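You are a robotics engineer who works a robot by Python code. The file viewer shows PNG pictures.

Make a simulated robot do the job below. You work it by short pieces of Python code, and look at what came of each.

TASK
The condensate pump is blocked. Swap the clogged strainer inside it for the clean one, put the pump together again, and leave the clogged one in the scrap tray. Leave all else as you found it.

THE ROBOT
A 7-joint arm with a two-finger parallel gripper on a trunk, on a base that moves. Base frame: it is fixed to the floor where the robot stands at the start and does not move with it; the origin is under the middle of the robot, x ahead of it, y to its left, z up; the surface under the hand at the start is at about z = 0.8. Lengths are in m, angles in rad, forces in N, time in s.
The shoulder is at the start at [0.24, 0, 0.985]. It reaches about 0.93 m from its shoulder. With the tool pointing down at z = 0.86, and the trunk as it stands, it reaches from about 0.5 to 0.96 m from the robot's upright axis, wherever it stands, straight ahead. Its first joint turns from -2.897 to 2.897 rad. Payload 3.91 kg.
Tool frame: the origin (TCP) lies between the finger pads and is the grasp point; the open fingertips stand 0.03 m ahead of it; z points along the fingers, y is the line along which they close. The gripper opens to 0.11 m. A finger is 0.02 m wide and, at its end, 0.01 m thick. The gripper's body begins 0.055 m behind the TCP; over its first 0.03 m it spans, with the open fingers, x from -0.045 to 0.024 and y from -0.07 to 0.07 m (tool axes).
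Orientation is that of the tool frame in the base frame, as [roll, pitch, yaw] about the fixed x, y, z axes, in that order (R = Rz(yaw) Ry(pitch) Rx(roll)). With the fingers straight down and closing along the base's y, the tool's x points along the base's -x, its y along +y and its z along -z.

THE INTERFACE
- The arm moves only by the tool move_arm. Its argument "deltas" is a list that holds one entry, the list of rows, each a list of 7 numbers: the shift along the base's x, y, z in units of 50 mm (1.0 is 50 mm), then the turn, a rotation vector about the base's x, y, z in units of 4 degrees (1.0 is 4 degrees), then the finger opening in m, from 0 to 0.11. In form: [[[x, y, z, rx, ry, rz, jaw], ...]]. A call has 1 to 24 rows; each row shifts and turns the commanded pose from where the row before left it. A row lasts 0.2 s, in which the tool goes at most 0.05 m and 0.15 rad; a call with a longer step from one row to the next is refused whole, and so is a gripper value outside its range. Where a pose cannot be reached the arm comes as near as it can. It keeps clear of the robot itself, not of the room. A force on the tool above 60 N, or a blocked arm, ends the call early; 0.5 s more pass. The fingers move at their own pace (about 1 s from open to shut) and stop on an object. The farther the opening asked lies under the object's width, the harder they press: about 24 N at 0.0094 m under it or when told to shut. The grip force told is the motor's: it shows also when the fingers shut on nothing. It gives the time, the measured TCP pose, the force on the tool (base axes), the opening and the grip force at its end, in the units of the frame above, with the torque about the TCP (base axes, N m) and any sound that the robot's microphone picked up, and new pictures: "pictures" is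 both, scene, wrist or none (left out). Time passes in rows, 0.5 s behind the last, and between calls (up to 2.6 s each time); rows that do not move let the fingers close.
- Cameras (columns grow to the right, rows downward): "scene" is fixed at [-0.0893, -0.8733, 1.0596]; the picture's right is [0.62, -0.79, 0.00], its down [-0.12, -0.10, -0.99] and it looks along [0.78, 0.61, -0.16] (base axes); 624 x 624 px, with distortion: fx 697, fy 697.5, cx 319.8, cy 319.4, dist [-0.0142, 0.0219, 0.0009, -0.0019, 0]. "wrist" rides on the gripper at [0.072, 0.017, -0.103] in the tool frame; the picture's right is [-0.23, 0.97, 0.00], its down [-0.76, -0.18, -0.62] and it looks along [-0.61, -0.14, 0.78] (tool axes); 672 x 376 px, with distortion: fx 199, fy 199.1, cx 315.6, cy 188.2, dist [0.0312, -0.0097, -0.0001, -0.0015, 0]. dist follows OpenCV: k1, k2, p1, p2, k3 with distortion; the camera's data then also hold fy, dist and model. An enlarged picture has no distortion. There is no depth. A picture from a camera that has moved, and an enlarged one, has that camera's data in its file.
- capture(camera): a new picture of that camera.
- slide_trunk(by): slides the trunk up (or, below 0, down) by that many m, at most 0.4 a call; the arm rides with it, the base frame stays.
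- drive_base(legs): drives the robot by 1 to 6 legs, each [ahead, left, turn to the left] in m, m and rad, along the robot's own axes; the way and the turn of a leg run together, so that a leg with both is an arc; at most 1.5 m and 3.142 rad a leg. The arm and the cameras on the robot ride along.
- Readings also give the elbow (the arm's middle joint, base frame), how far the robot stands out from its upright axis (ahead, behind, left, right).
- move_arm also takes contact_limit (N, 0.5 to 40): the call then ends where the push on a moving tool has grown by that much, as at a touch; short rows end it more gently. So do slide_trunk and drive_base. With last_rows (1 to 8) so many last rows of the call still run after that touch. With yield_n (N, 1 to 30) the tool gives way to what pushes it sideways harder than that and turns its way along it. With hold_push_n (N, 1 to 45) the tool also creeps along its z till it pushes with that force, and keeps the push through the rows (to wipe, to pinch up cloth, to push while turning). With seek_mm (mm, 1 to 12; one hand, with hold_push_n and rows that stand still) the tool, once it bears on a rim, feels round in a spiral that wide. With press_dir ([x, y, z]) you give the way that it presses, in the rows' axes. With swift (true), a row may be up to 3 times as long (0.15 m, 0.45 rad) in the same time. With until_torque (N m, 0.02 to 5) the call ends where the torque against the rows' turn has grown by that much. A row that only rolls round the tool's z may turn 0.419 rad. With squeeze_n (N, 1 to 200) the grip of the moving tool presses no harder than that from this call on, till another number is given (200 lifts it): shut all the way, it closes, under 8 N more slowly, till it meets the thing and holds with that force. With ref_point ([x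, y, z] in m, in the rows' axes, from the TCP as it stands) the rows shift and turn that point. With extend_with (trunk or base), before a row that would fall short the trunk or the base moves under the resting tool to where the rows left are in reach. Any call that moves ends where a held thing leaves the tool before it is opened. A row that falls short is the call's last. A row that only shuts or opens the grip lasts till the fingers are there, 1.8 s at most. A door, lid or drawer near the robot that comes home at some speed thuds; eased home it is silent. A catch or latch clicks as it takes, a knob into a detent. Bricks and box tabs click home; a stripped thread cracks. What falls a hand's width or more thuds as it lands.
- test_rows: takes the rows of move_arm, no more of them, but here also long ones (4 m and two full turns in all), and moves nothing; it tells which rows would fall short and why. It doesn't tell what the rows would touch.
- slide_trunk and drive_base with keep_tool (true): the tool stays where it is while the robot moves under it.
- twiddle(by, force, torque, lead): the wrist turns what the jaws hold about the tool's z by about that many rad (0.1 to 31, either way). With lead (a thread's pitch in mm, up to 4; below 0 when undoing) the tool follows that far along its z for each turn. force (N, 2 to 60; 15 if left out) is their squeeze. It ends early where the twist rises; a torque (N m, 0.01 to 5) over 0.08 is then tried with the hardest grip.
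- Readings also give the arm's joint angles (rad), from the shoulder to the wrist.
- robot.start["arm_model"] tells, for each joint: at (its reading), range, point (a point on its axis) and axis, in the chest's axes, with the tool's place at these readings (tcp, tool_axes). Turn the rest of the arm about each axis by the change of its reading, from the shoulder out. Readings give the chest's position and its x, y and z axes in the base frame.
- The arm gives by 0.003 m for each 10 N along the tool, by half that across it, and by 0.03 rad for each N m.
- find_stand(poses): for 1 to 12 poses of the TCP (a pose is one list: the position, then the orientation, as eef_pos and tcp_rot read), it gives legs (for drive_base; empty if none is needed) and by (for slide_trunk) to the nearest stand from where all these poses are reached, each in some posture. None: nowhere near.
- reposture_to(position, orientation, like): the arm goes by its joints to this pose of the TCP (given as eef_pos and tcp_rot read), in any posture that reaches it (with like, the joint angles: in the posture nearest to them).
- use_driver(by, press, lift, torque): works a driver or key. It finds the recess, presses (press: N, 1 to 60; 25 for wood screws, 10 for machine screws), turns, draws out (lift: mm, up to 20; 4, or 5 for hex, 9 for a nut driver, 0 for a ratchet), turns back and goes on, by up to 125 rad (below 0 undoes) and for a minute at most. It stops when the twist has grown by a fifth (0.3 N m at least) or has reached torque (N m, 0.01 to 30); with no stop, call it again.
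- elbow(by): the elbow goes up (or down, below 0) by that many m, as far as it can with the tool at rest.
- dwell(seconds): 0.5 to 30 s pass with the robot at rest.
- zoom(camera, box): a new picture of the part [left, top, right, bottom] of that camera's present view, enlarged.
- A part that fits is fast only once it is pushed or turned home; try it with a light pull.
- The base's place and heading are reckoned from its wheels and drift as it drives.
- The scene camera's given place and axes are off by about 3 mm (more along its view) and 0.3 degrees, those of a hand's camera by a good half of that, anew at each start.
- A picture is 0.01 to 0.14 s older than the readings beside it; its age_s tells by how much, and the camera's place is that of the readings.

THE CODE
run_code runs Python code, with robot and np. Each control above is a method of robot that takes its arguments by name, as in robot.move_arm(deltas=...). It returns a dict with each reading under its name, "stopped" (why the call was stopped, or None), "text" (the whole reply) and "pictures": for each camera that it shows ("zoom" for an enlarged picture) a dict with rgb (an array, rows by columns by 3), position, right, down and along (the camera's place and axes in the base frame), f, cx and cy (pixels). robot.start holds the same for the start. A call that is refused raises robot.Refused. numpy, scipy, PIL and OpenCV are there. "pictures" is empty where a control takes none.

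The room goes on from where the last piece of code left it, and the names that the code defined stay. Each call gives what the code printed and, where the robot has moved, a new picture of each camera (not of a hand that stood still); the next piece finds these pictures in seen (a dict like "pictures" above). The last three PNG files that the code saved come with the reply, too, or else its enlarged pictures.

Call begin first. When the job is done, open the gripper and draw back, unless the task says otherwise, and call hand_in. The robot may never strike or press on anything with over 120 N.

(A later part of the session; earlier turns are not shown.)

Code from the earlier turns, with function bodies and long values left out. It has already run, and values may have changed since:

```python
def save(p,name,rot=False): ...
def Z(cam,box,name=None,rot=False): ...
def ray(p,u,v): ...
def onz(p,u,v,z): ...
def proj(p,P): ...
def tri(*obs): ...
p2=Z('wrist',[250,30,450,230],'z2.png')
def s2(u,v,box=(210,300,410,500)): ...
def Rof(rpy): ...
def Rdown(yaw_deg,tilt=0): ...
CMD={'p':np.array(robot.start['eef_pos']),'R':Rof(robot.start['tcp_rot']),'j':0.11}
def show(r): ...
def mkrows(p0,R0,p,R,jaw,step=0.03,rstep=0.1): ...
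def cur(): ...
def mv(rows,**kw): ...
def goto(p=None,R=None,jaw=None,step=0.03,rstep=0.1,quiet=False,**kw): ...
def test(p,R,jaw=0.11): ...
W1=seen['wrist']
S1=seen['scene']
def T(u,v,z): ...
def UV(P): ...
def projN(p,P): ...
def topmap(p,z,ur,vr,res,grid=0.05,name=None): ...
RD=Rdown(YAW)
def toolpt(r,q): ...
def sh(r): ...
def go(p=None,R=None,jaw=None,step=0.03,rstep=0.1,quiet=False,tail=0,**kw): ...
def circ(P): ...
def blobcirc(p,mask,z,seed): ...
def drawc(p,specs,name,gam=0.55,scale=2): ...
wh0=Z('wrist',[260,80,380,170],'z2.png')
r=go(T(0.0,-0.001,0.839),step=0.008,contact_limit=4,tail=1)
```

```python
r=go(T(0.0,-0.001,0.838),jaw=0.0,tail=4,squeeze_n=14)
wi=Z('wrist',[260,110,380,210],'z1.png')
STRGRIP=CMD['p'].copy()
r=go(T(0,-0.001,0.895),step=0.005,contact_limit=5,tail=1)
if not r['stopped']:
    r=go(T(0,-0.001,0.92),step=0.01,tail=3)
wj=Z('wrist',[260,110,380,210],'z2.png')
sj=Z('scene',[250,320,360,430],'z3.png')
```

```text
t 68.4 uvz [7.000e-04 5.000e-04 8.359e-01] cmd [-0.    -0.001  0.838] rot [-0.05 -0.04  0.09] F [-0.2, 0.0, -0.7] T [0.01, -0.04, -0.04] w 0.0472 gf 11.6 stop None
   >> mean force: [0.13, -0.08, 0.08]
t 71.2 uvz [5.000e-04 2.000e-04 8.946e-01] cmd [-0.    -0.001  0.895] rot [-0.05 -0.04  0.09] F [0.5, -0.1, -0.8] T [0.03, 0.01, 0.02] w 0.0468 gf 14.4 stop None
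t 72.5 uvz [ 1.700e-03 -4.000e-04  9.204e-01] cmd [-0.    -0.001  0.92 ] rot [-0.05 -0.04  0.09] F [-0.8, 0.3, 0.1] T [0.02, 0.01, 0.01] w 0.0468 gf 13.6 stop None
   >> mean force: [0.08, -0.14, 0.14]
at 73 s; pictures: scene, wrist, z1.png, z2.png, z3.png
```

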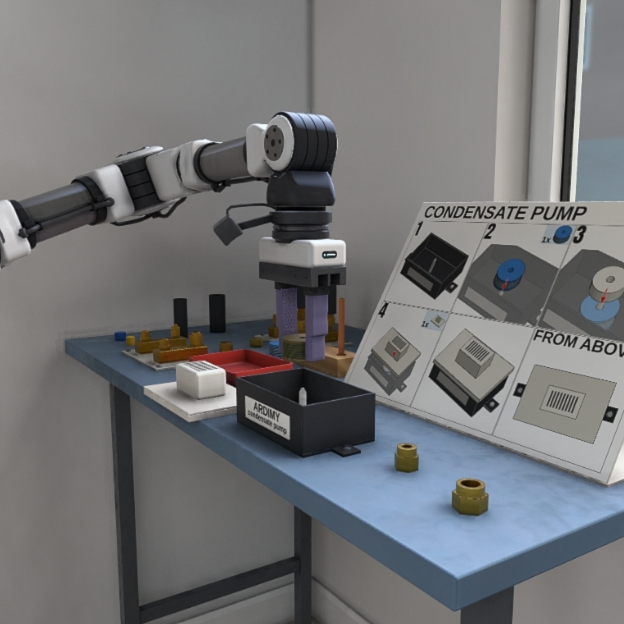

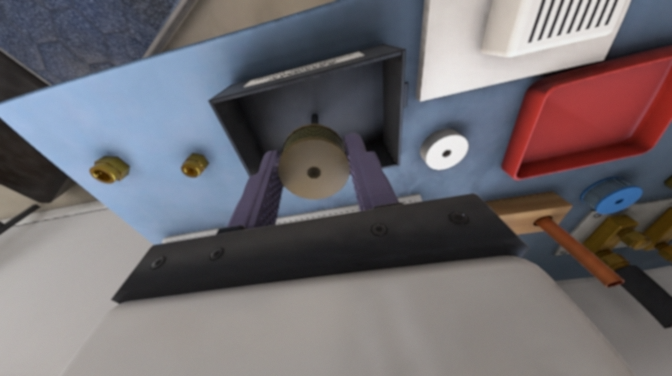

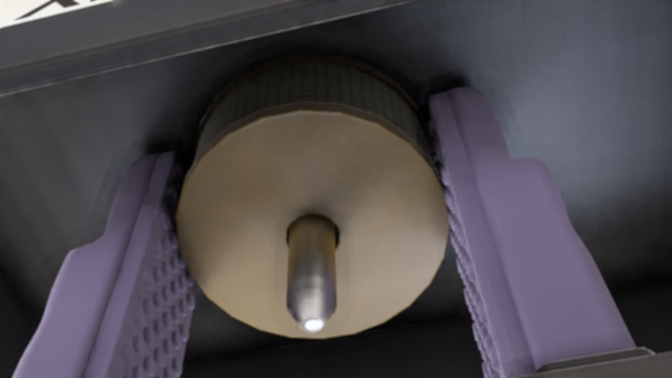

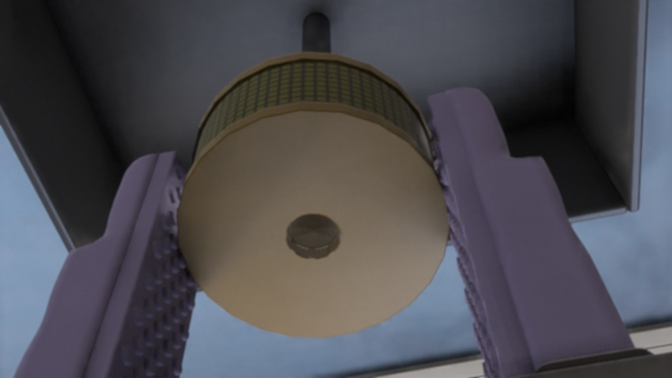

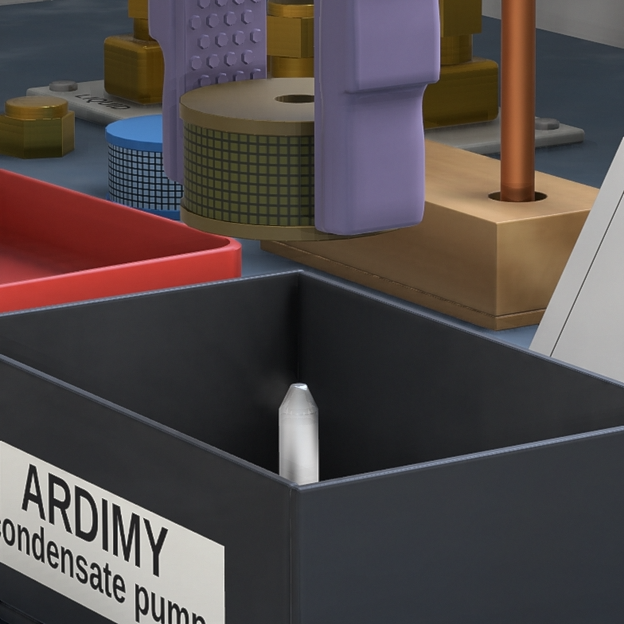

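```python
r=go(T(0.065,0.28,0.92),step=0.025)
r=go(T(0.065,0.28,0.85),step=0.012,contact_limit=3)
if not r['stopped']:
    r=go(T(0.065,0.28,0.830),step=0.001,contact_limit=2.5)
r=go(tail=3)
wk=Z('wrist',[260,110,380,210],'z2.png')
sk=Z('scene',[180,300,300,400],'z3.png')
```

```text
t 75.4 uvz [0.0659 0.2806 0.9205] cmd [0.065 0.28  0.92 ] rot [-0.05 -0.04  0.09] F [0.0, -0.2, 0.5] T [0.0, 0.01, 0.01] w 0.0468 gf 13.8 stop None
t 78.6 uvz [0.0645 0.2792 0.849 ] cmd [0.065 0.28  0.85 ] rot [-0.05 -0.04  0.09] F [0.5, -0.5, -0.1] T [-0.03, 0.01, 0.0] w 0.0468 gf 14.3 stop None
t 82.3 uvz [0.0663 0.2804 0.8357] cmd [0.065  0.28   0.8357] rot [-0.05 -0.04  0.09] F [0.1, 0.6, 0.2] T [-0.02, -0.01, -0.02] w 0.0468 gf 14.0 stop stopped in row 16: the force on the tool changed by as much as was asked; the commanded pose now lies on the row's line, as far along as the tool got
   >> stopped in row 16: the force on the tool changed by as much as was asked; the commanded pose now lies on the row's line, as far along as the tool got
t 83.2 uvz [0.0663 0.2804 0.8357] cmd [0.065  0.28   0.8357] rot [-0.05 -0.04  0.09] F [-1.2, 0.4, -0.6] T [0.02, -0.01, 0.0] w 0.0468 gf 14.2 stop None
   >> mean force: [-0.16, -0.14, 0.43]
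at 83 s; pictures: scene, wrist, z2.png, z3.png
```

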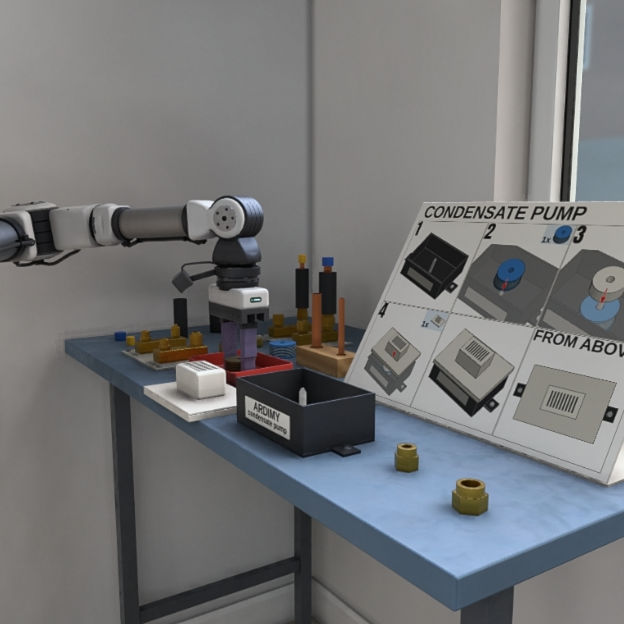

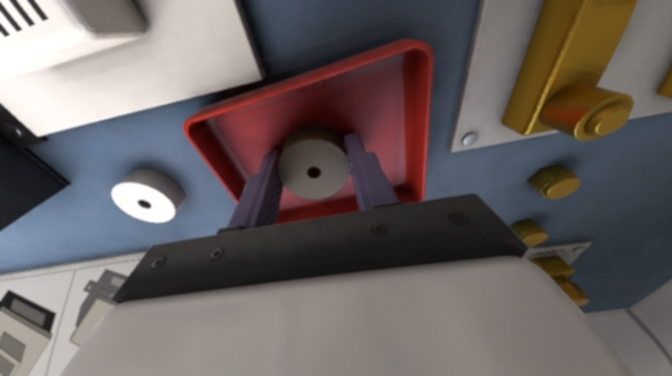

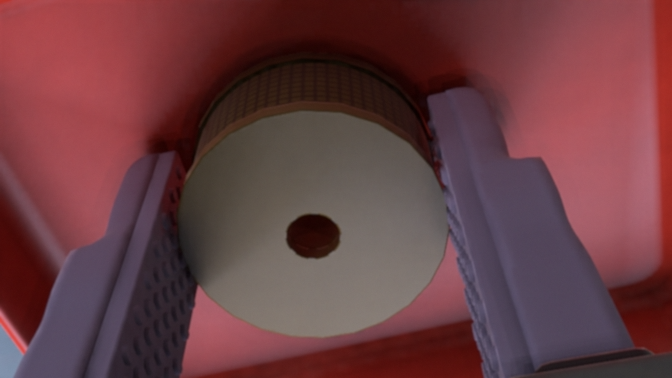

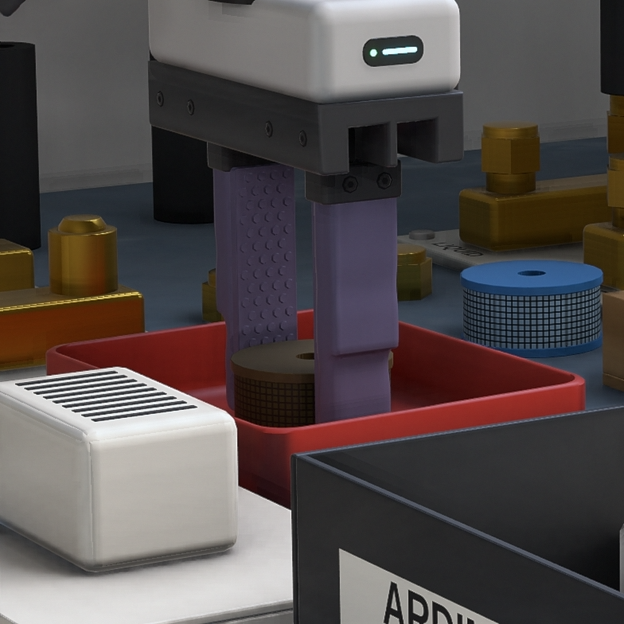

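```python
r=go(jaw=0.064,tail=2)
r=go(T(0.065,0.28,0.93),step=0.015,quiet=True)
r=go(T(0.09,0.33,0.99),step=0.02,jaw=0.068,tail=1)
Wm=robot.capture(camera='wrist')['pictures']['wrist']
wm=Z('wrist',[230,110,470,240],'z2.png')
sm=Z('scene',[230,240,370,390],'z3.png')
```

```text
t 84.4 uvz [0.0663 0.2804 0.8357] cmd [0.065  0.28   0.8357] rot [-0.05 -0.04  0.09] F [0.4, 0.1, -0.4] T [-0.01, -0.02, 0.03] w 0.064 gf 0.0 stop None
   >> mean force: [-0.2, 0.06, 0.14]
t 87.6 uvz [0.0897 0.3313 0.9914] cmd [0.09 0.33 0.99] rot [-0.07  0.08  0.09] F [0.5, 0.1, 0.6] T [-0.01, -0.02, 0.01] w 0.068 gf 0.2 stop None
at 88 s; pictures: scene, wrist, z2.png, z3.png
```

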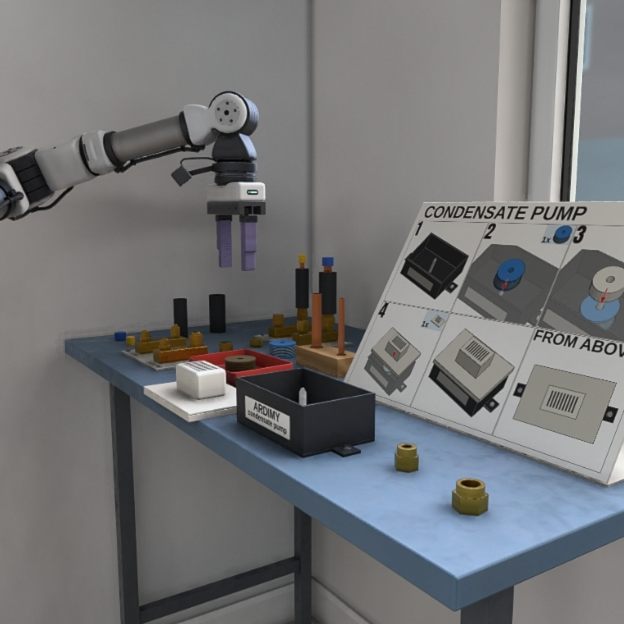

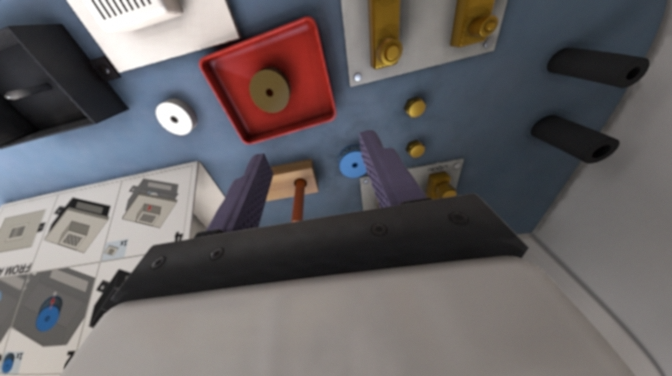

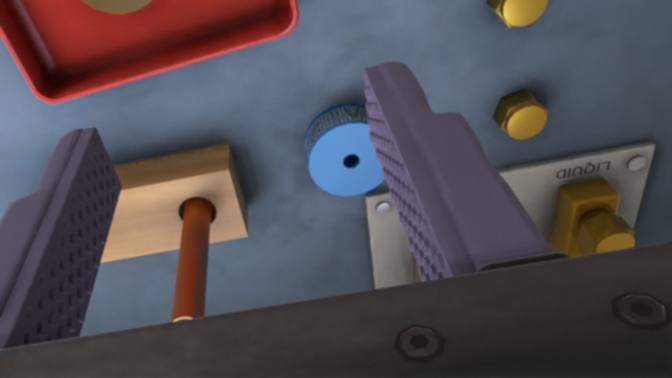

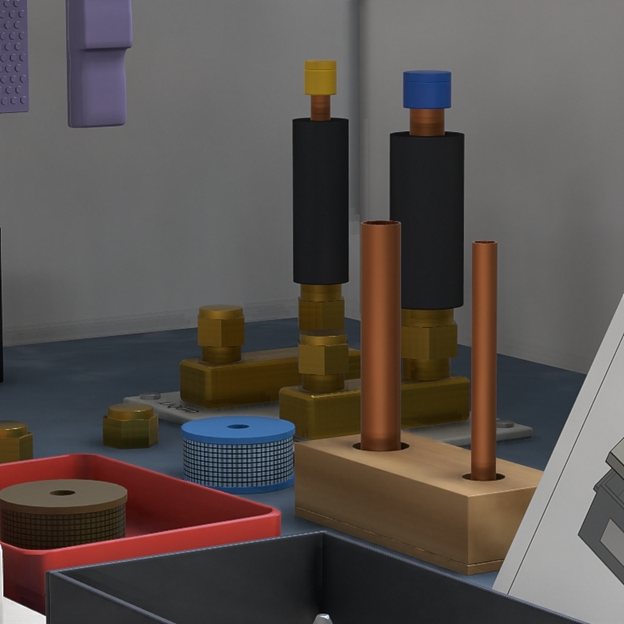

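```python
print('clean',UV(onz(wm,351,161,0.825)),UV(onz(p2,372,286,0.825)),UV(tri((wm,351,161),(sm,238,426))[0]))
print('thick pipe base',UV(tri((wm,197,210),(sm,380,446))[0]))
print('thick pipe top',UV(tri((wm,185,323),(sm,380,222))[0]))
print('block corner',UV(tri((wm,230,168),(sm,296,443))[0]))
print('blue cap',UV(tri((W1,601,277),(S1,327.5,258))[0]),'yellow',UV(tri((W1,663,270),(S1,301.5,256))[0]))
print('nut',UV(onz(wm,525,120,0.815)))
test(T(0.193,0.367,0.835),RD)
```

```text
clean [0.1945 0.37   0.825 ] [0.1956 0.3683 0.825 ] [0.1907 0.3695 0.8312]
thick pipe base [0.2017 0.279  0.8359]
thick pipe top [0.2009 0.279  0.924 ]
block corner [0.1783 0.3043 0.8356]
blue cap [0.2972 0.3892 0.9712] yellow [0.3001 0.4805 0.9711]
nut [0.1961 0.4671 0.815 ]
every row is in reach
at 88 s; pictures: scene, wrist
```

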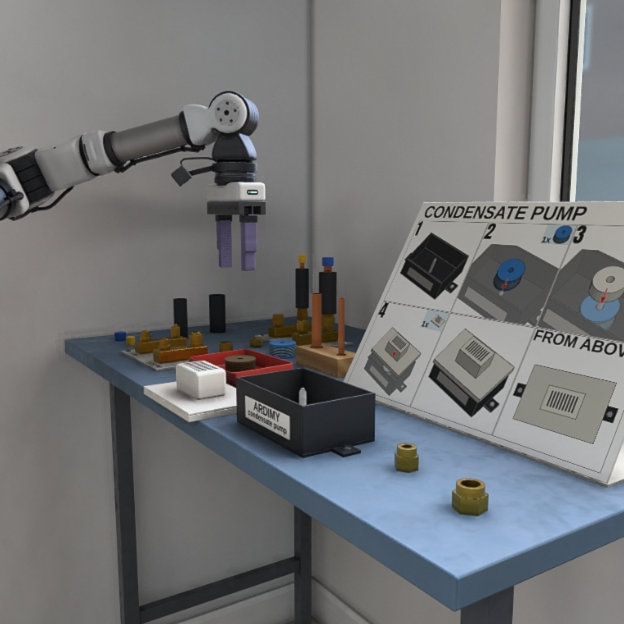

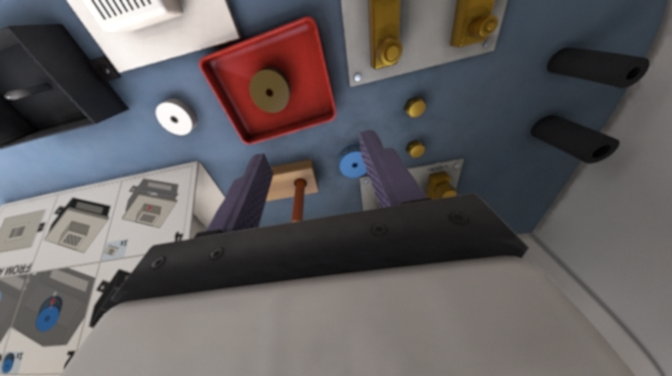

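```python
r=go(T(0.1945,0.3695,0.99),step=0.02,jaw=0.064,quiet=True)
r=go(T(0.1945,0.3695,0.917),step=0.012,contact_limit=3,tail=1)
wn=Z('wrist',[260,80,380,170],'z2.png')
sn=Z('scene',[230,240,370,390],'z3.png')
im=wn['rgb'].astype(int);m=(im[...,2]-im[...,0]>70)&(im[...,2]>150)
print(blobcirc(wn,m,0.825,(280,180)))
im=wh0['rgb'].astype(int);m=(im[...,0]-im[...,2]>35)&(im[...,0]>120)
print('old on post',blobcirc(wh0,m,0.828,(260,180)))
```

```text
t 92.5 uvz [0.1954 0.369  0.9186] cmd [0.1945 0.3695 0.917 ] rot [0.   0.12 0.2 ] F [0.7, 0.9, 0.2] T [0.03, -0.01, 0.0] w 0.064 gf 0.1 stop None
(array([0.19553912, 0.369992  ]), np.float64(0.023868717796498965), np.float64(9.950293296486232e-05))
old on post (array([ 0.00111525, -0.00116511]), np.float64(0.023910563688605554), np.float64(0.00012288625031357136))
at 93 s; pictures: scene, wrist, z2.png, z3.png
```

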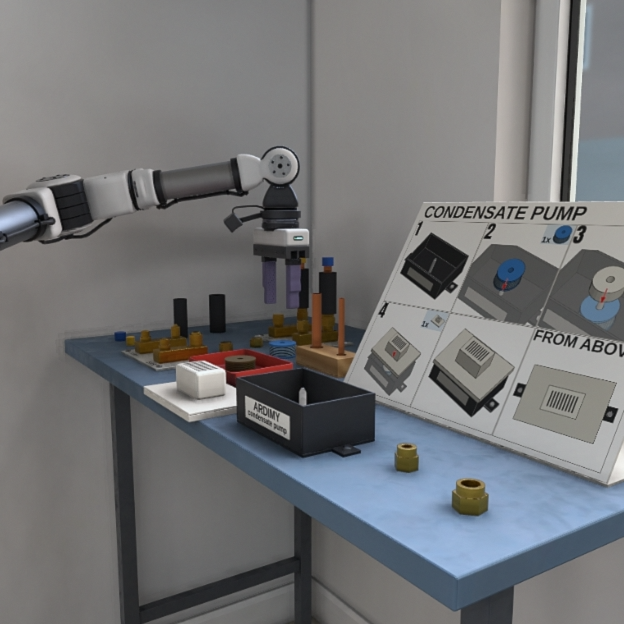

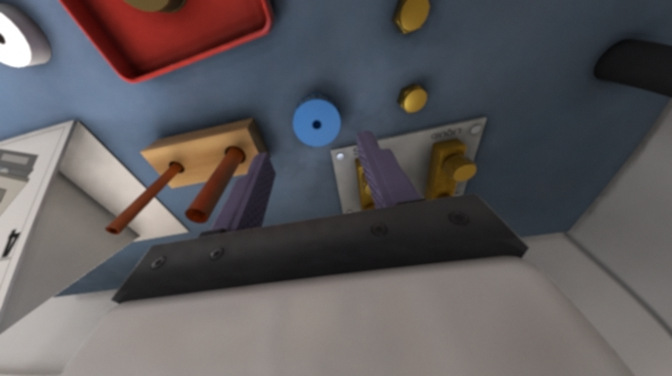

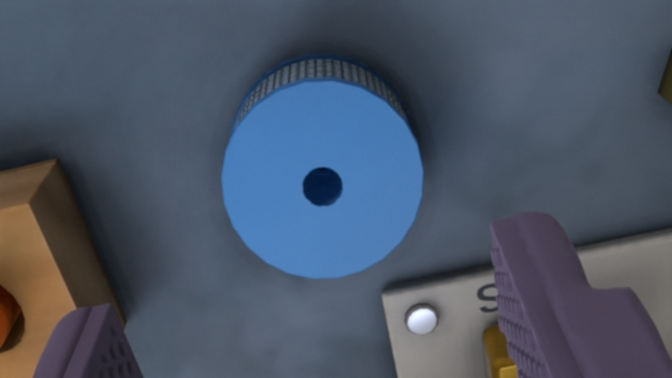

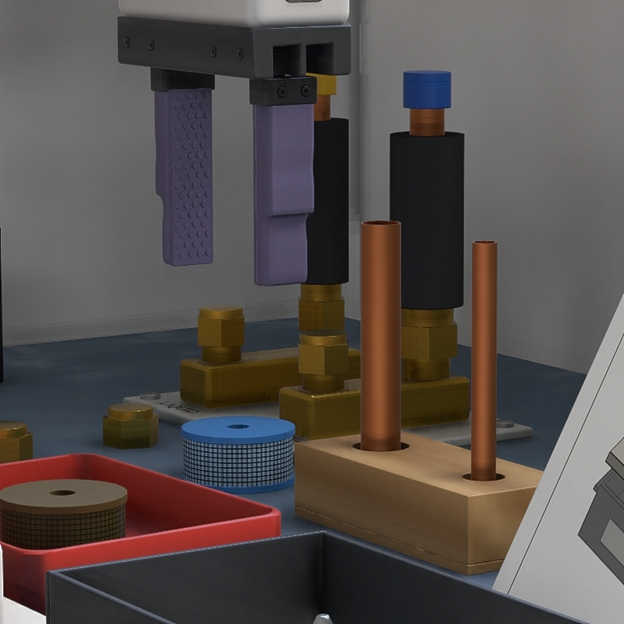

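```python
r=go(T(0.1945,0.370,0.836),step=0.006,contact_limit=3,tail=1)
wo=Z('wrist',[260,110,380,210],'z2.png')
so=Z('scene',[230,260,370,400],'z3.png')
```

```text
t 96.2 uvz [0.1957 0.3703 0.8376] cmd [0.1945 0.37   0.836 ] rot [-0.05 -0.04  0.09] F [0.4, -0.8, -0.2] T [-0.01, 0.01, -0.01] w 0.064 gf 0.1 stop None
at 96 s; pictures: scene, wrist, z2.png, z3.png
```

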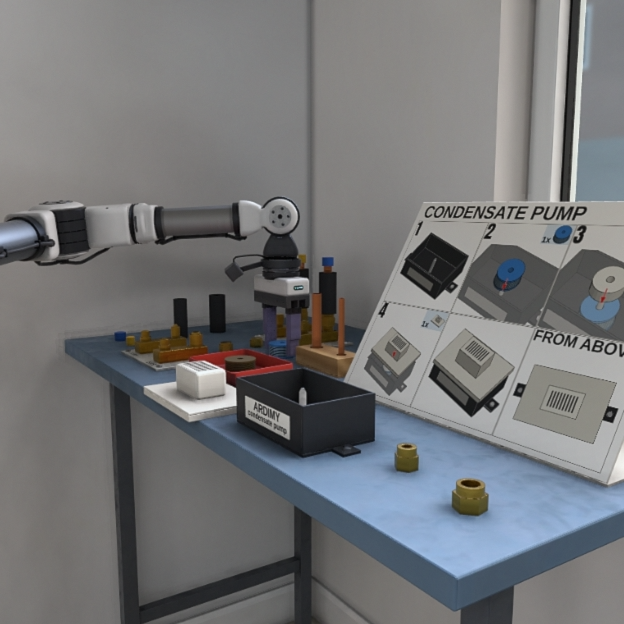

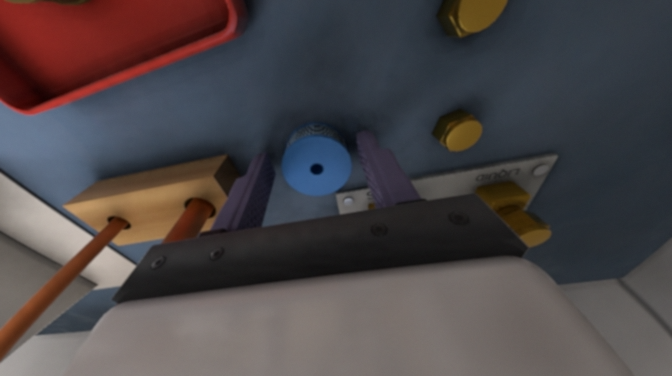

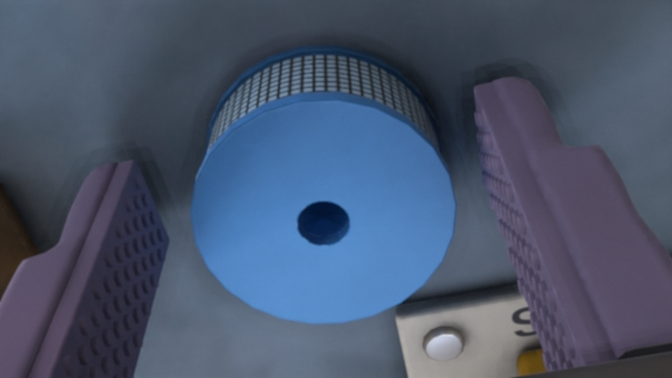

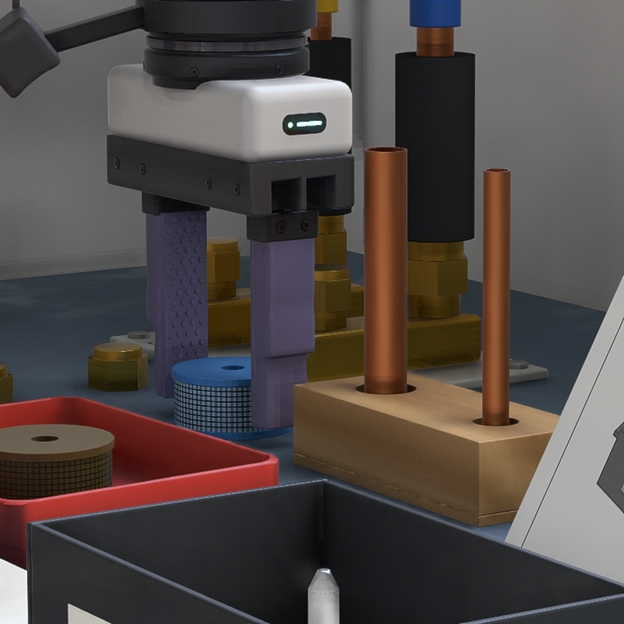

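```python
r=go(T(0.1942,0.3712,0.835),tail=1,contact_limit=3)
r=go(jaw=0.0,tail=5,squeeze_n=14)
wp0=Z('wrist',[260,110,380,210],'z1.png')
r=go(T(0.1942,0.3712,0.88),step=0.006,contact_limit=4,quiet=True)
if not r['stopped']:
    r=go(T(0.17,0.372,0.97),step=0.015,tail=2)
wp=Z('wrist',[260,110,380,210],'z2.png')
```

```text
t 96.8 uvz [0.1942 0.3707 0.8351] cmd [0.1942 0.3712 0.835 ] rot [-0.05 -0.04  0.09] F [-0.3, -0.2, 0.4] T [0.0, 0.04, 0.03] w 0.064 gf 0.1 stop None
t 99.2 uvz [0.1942 0.3707 0.8352] cmd [0.1942 0.3712 0.835 ] rot [-0.05 -0.04  0.09] F [-0.4, 0.1, 0.1] T [0.01, 0.02, 0.03] w 0.046 gf 13.1 stop None
   >> mean force: [-0.09, -0.08, 0.2]
t 103.3 uvz [0.1717 0.3698 0.971 ] cmd [0.17  0.372 0.97 ] rot [-0.05 -0.04  0.15] F [0.0, 0.2, 0.1] T [0.01, 0.03, 0.0] w 0.046 gf 13.5 stop None
   >> mean force: [0.0, 0.37, 0.22]
at 103 s; pictures: scene, wrist, z1.png, z2.png
```

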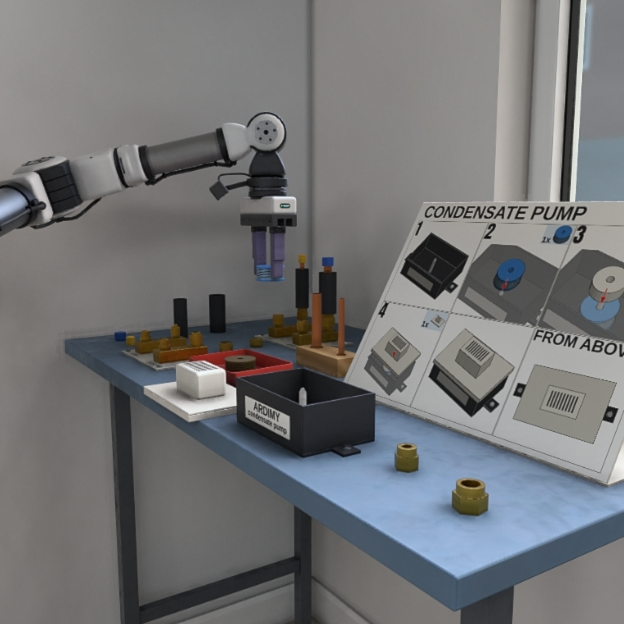

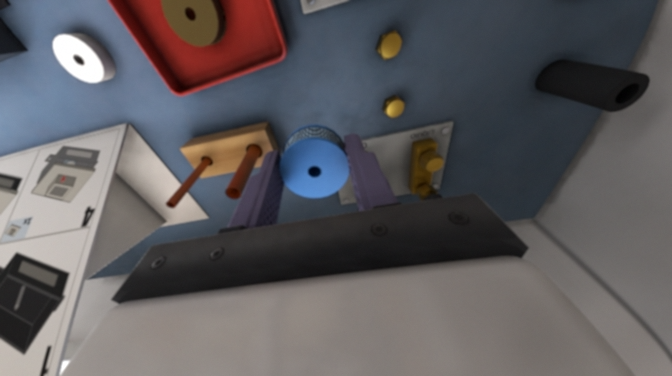

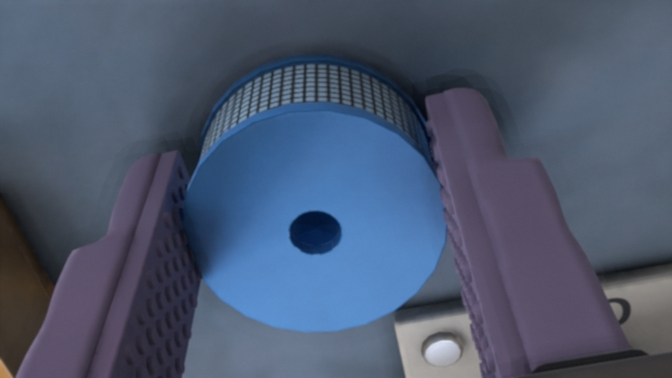

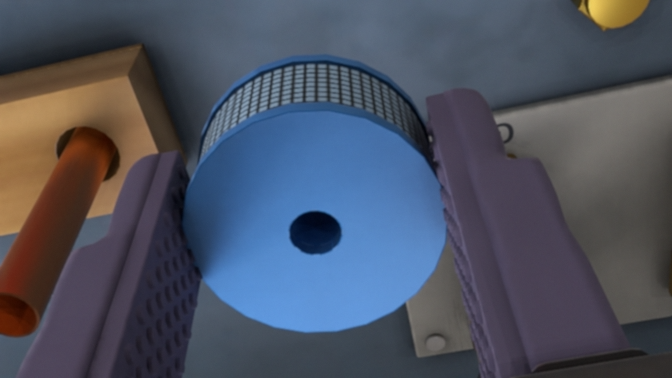

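```python
r=go(T(0.06,0.33,0.97),step=0.025,quiet=True)
r=go(T(0.0,-0.001,0.95),step=0.03,quiet=True)
r=go(T(0.0,-0.001,0.893),step=0.01,contact_limit=3,tail=1)
wq=Z('wrist',[260,110,380,210],'z2.png')
sq=Z('scene',[250,340,360,440],'z3.png')
```

```text
t 110.3 uvz [ 0.0009 -0.0011  0.8933] cmd [-0.    -0.001  0.893] rot [ 0.   -0.06  0.09] F [1.1, 0.4, 0.3] T [0.03, 0.01, 0.04] w 0.046 gf 13.4 stop None
at 110 s; pictures: scene, wrist, z2.png, z3.png
```

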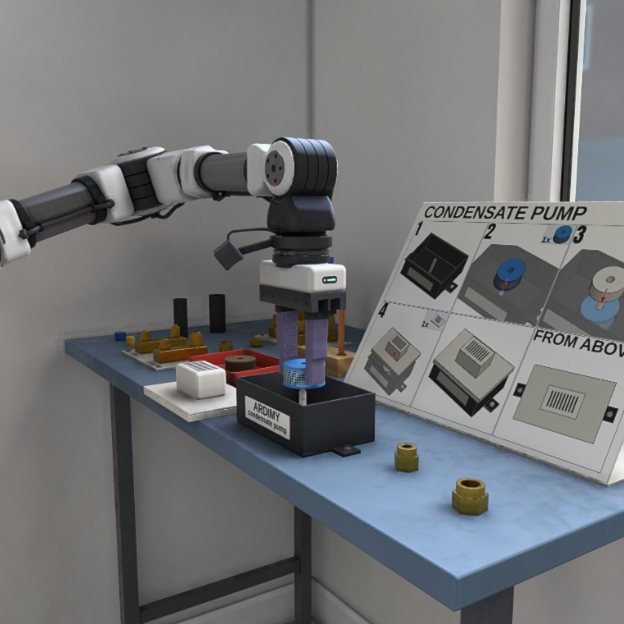

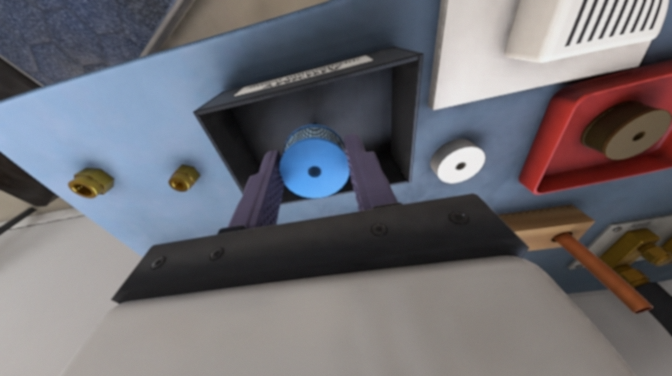

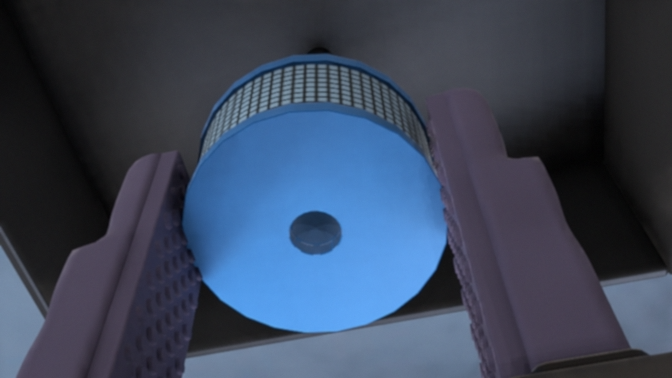

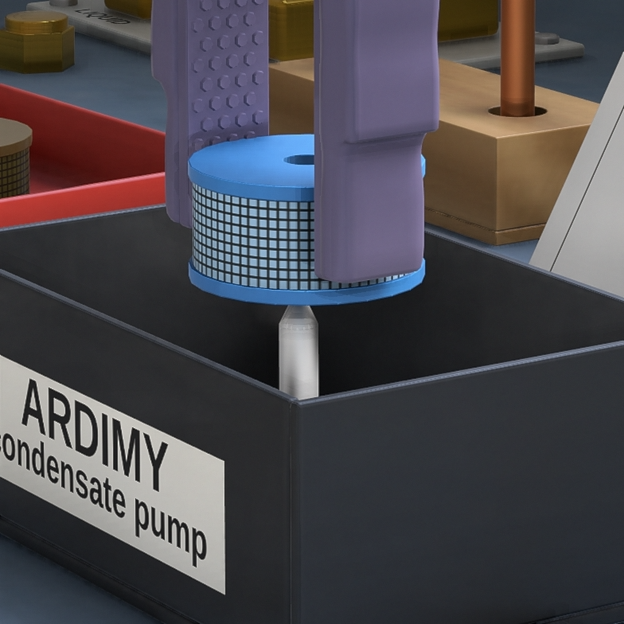

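```python
r=go(T(-0.0015,-0.0007,0.893),tail=1)
sq2=Z('scene',[250,340,360,440],'z1.png')
r=go(T(-0.0015,-0.0007,0.872),step=0.002,contact_limit=3,tail=2)
if not r['stopped']:
    r=go(T(-0.0015,-0.0007,0.845),step=0.003,contact_limit=3,tail=2)
if not r['stopped']:
    r=go(T(-0.0015,-0.0007,0.833),step=0.001,contact_limit=3)
r=go(tail=3)
wr=Z('wrist',[260,110,380,210],'z2.png')
sr=Z('scene',[250,340,360,440],'z3.png')
```

```text
t 110.8 uvz [-7.000e-04 -1.500e-03  8.935e-01] cmd [-1.50e-03 -7.00e-04  8.93e-01] rot [ 0.01 -0.07  0.32] F [0.6, -0.1, -0.3] T [0.02, -0.02, -0.01] w 0.046 gf 13.3 stop None
t 113.6 uvz [-0.0019 -0.0009  0.8725] cmd [-1.50e-03 -7.00e-04  8.72e-01] rot [-0.05 -0.04  0.09] F [-0.3, 0.1, -0.3] T [0.03, -0.04, -0.03] w 0.046 gf 13.5 stop None
   >> mean force: [0.2, 0.07, -0.35]
t 116.0 uvz [-2.000e-03 -3.000e-04  8.463e-01] cmd [-1.50e-03 -7.00e-04  8.45e-01] rot [-0.05 -0.04  0.09] F [0.8, -0.1, 0.5] T [0.0, -0.01, 0.01] w 0.046 gf 13.7 stop None
   >> mean force: [-0.06, 0.41, 0.41]
t 118.2 uvz [-2.400e-03 -8.000e-04  8.409e-01] cmd [-1.500e-03 -7.000e-04  8.409e-01] rot [-0.05 -0.04  0.09] F [1.0, -0.1, -0.4] T [-0.02, -0.02, -0.01] w 0.046 gf 13.4 stop stopped in row 9: the force on the tool changed by as much as was asked; the commanded pose now lies on the row's line, as far along as the tool got
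   >> stopped in row 9: the force on the tool changed by as much as was asked; the commanded pose now lies on the row's line, as far along as the tool got
t 119.1 uvz [-2.400e-03 -8.000e-04  8.409e-01] cmd [-1.500e-03 -7.000e-04  8.409e-01] rot [-0.05 -0.04  0.09] F [-0.3, -0.4, -0.4] T [-0.03, 0.02, 0.04] w 0.046 gf 12.8 stop None
   >> mean force: [0.42, 0.08, 0.45]
at 119 s; pictures: scene, wrist, z1.png, z2.png, z3.png
```

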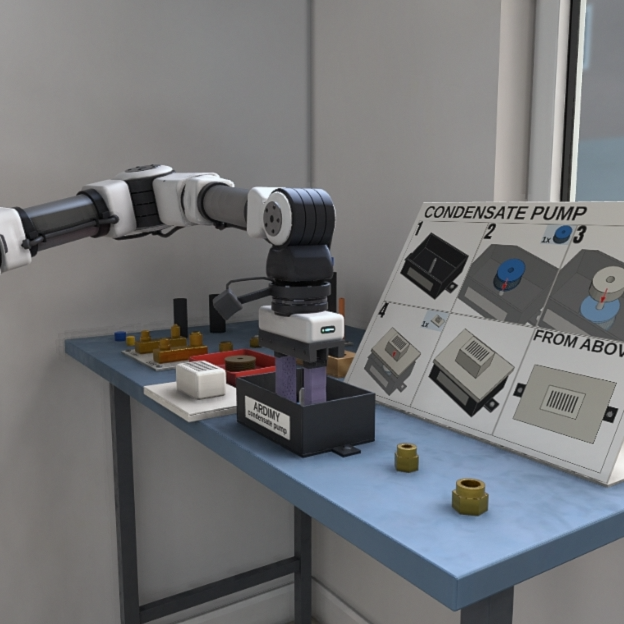

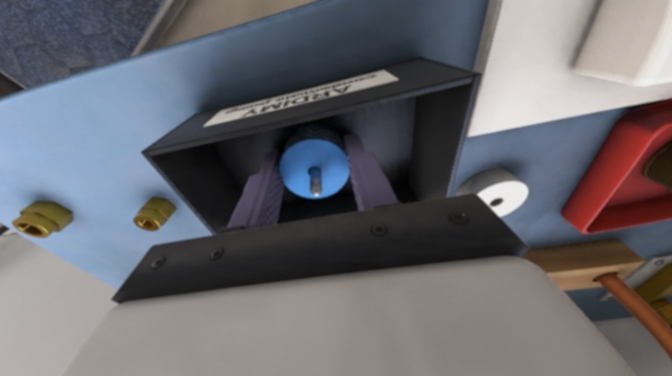

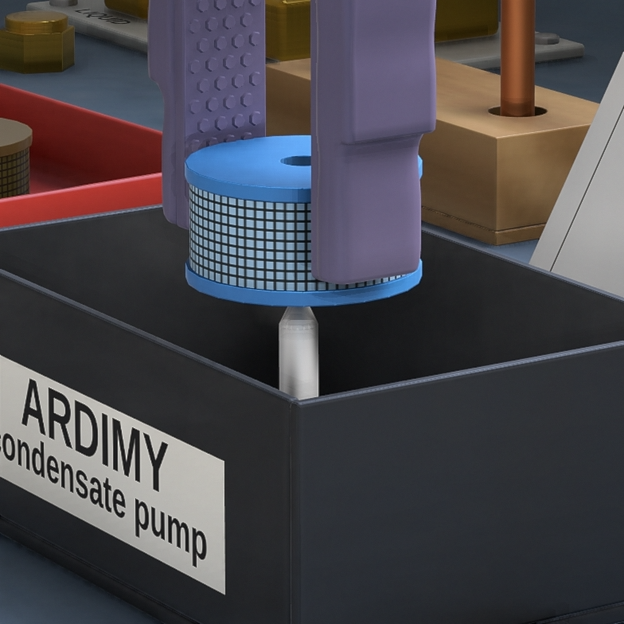

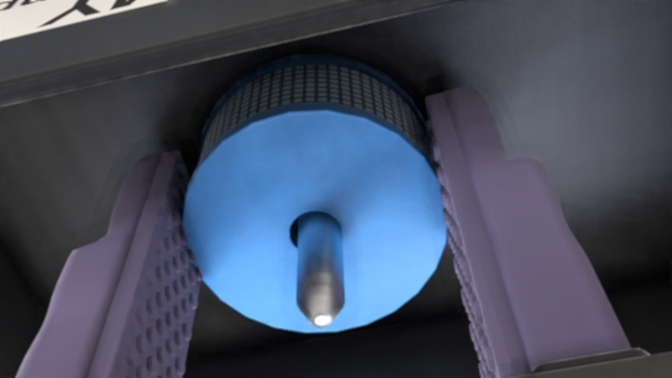

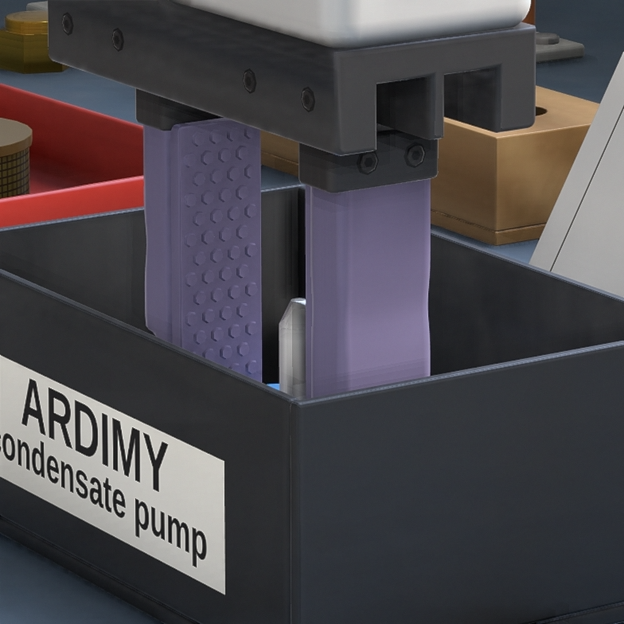

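```python
r=go(jaw=0.064,tail=2)
r=go(T(-0.0015,-0.0007,0.92),step=0.012,tail=1)
ws=Z('wrist',[260,80,380,170],'z1.png')
r=go(T(0.07,0.138,0.92),step=0.025,quiet=True,jaw=0.062)
r=go(T(0.07,0.138,0.8365),step=0.008,contact_limit=3,tail=1)
wt=Z('wrist',[260,100,380,190],'z2.png')
```

```text
t 120.3 uvz [-2.400e-03 -8.000e-04  8.409e-01] cmd [-1.500e-03 -7.000e-04  8.409e-01] rot [-0.05 -0.04  0.09] F [-0.6, 0.3, 0.2] T [0.0, -0.01, -0.04] w 0.0642 gf 0.1 stop None
   >> mean force: [-0.21, 0.22, -0.28]
t 122.3 uvz [-1.400e-03 -9.000e-04  9.194e-01] cmd [-1.5e-03 -7.0e-04  9.2e-01] rot [-0.05 -0.04  0.09] F [0.0, 0.1, 0.7] T [-0.01, -0.03, 0.02] w 0.0642 gf 0.1 stop None
t 128.2 uvz [0.07   0.1388 0.8365] cmd [0.07   0.138  0.8365] rot [-0.1  -0.21  0.09] F [0.4, 0.2, 0.1] T [0.01, 0.0, 0.0] w 0.0624 gf 0.0 stop None
at 128 s; pictures: scene, wrist, z1.png, z2.png
```

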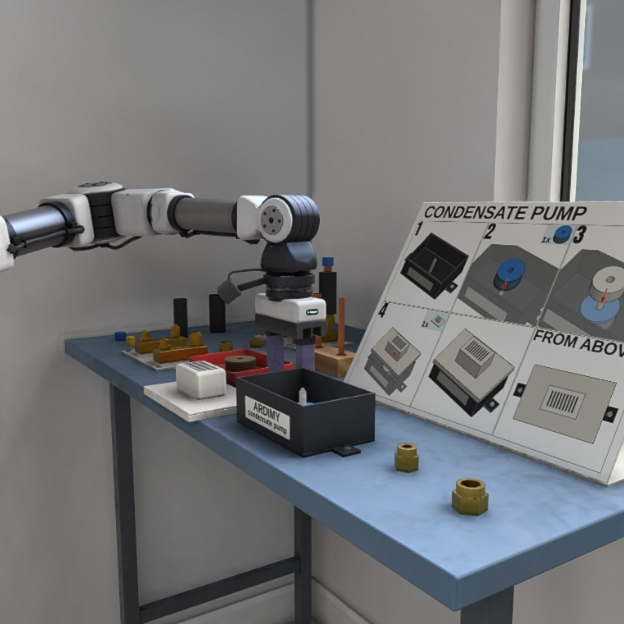

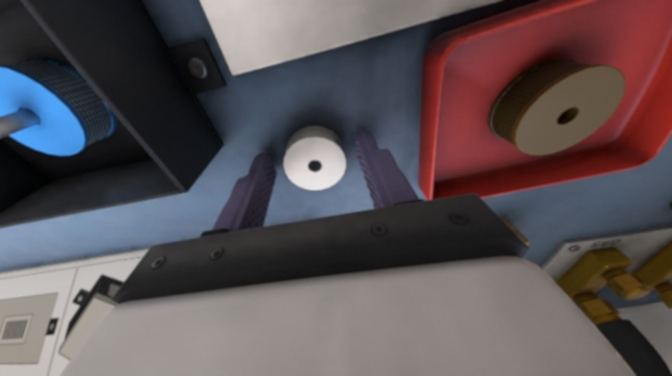

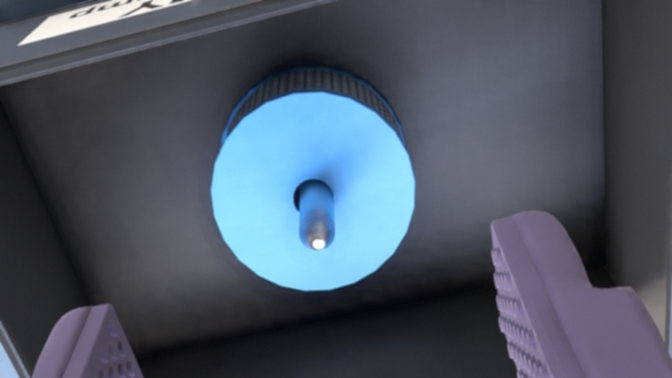

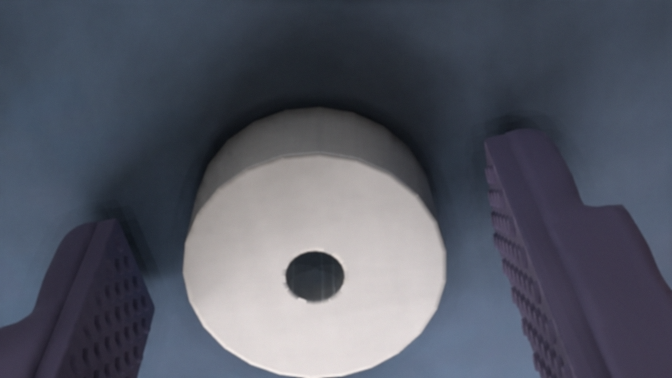

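```python
r=go(T(0.07,0.1385,0.8358),tail=1,quiet=True)
r=go(jaw=0.0,tail=5,squeeze_n=12)
r=go(T(0.07,0.1385,0.925),step=0.012,quiet=True)
r=go(T(0.0,-0.001,0.925),step=0.025,quiet=True)
r=go(T(0.0,-0.001,0.894),step=0.008,contact_limit=3,tail=1)
wu=Z('wrist',[260,100,380,190],'z2.png')
su=Z('scene',[250,340,360,440],'z3.png')
```

```text
t 131.3 uvz [0.0702 0.1379 0.834 ] cmd [0.07   0.1385 0.8358] rot [-0.1  -0.21  0.09] F [-0.3, -0.8, -0.7] T [-0.01, -0.02, -0.02] w 0.0432 gf 11.0 stop None
   >> mean force: [0.03, 0.05, 0.01]
t 136.8 uvz [ 7.00e-04 -2.40e-03  8.94e-01] cmd [-0.    -0.001  0.894] rot [-0.04 -0.23  0.09] F [-0.3, 0.5, 0.5] T [0.02, -0.03, -0.04] w 0.0432 gf 10.5 stop None
at 137 s; pictures: scene, wrist, z2.png, z3.png
```

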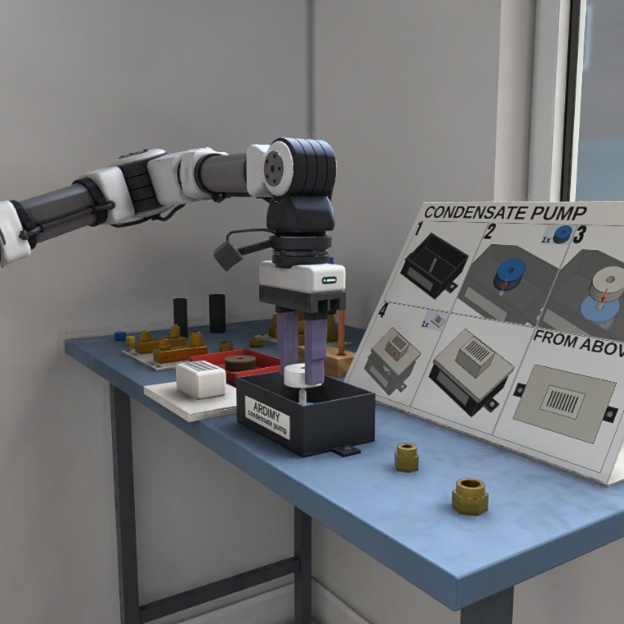

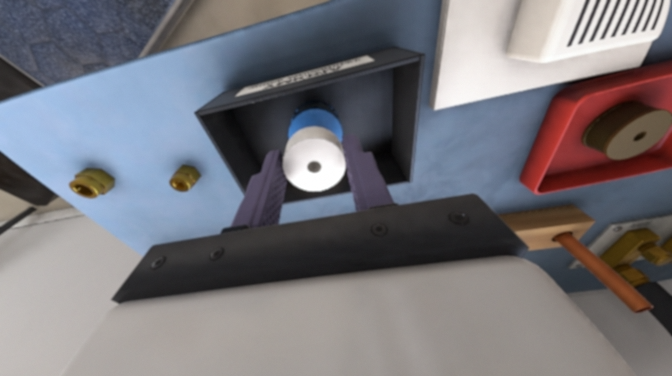

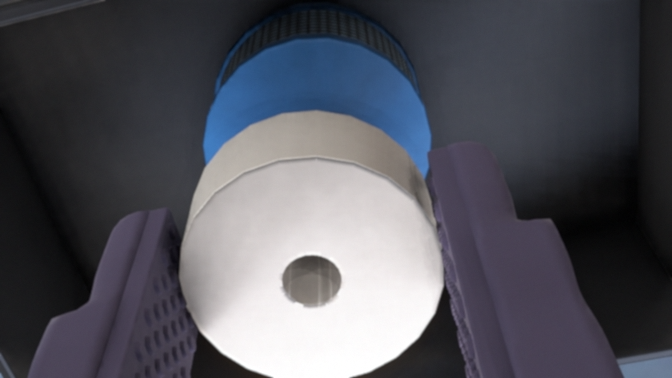

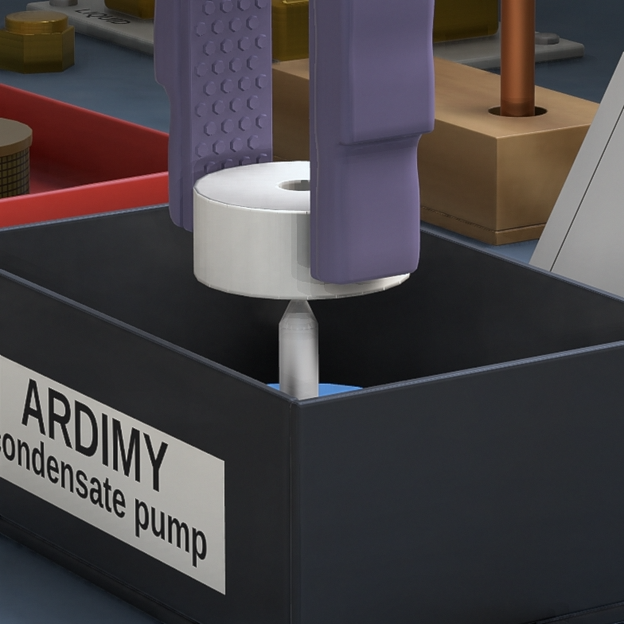

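```python
r=go(T(-0.0003,-0.0005,0.870),step=0.002,contact_limit=3,tail=2)
if not r['stopped']:
    r=go(T(-0.0003,-0.0005,0.858),step=0.001,contact_limit=3)
r=go(tail=3)
wv=Z('wrist',[260,100,380,190],'z2.png')
sv=Z('scene',[250,340,360,440],'z3.png')
```

```text
t 139.5 uvz [ 1.000e-04 -6.000e-04  8.772e-01] cmd [-2.000e-04 -7.000e-04  8.772e-01] rot [-0.04 -0.23  0.09] F [0.7, 0.6, -0.8] T [0.01, -0.01, 0.0] w 0.0432 gf 11.6 stop stopped in row 11: the force on the tool changed by as much as was asked; the commanded pose now lies on the row's line, as far along as the tool got
   >> stopped in row 11: the force on the tool changed by as much as was asked; the commanded pose now lies on the row's line, as far along as the tool got
t 140.4 uvz [ 1.000e-04 -7.000e-04  8.774e-01] cmd [-2.000e-04 -7.000e-04  8.772e-01] rot [-0.04 -0.23  0.09] F [0.5, 0.7, -1.3] T [-0.02, 0.01, 0.01] w 0.0432 gf 11.3 stop None
   >> mean force: [0.69, 0.87, -0.25]
at 140 s; pictures: scene, wrist, z2.png, z3.png
```

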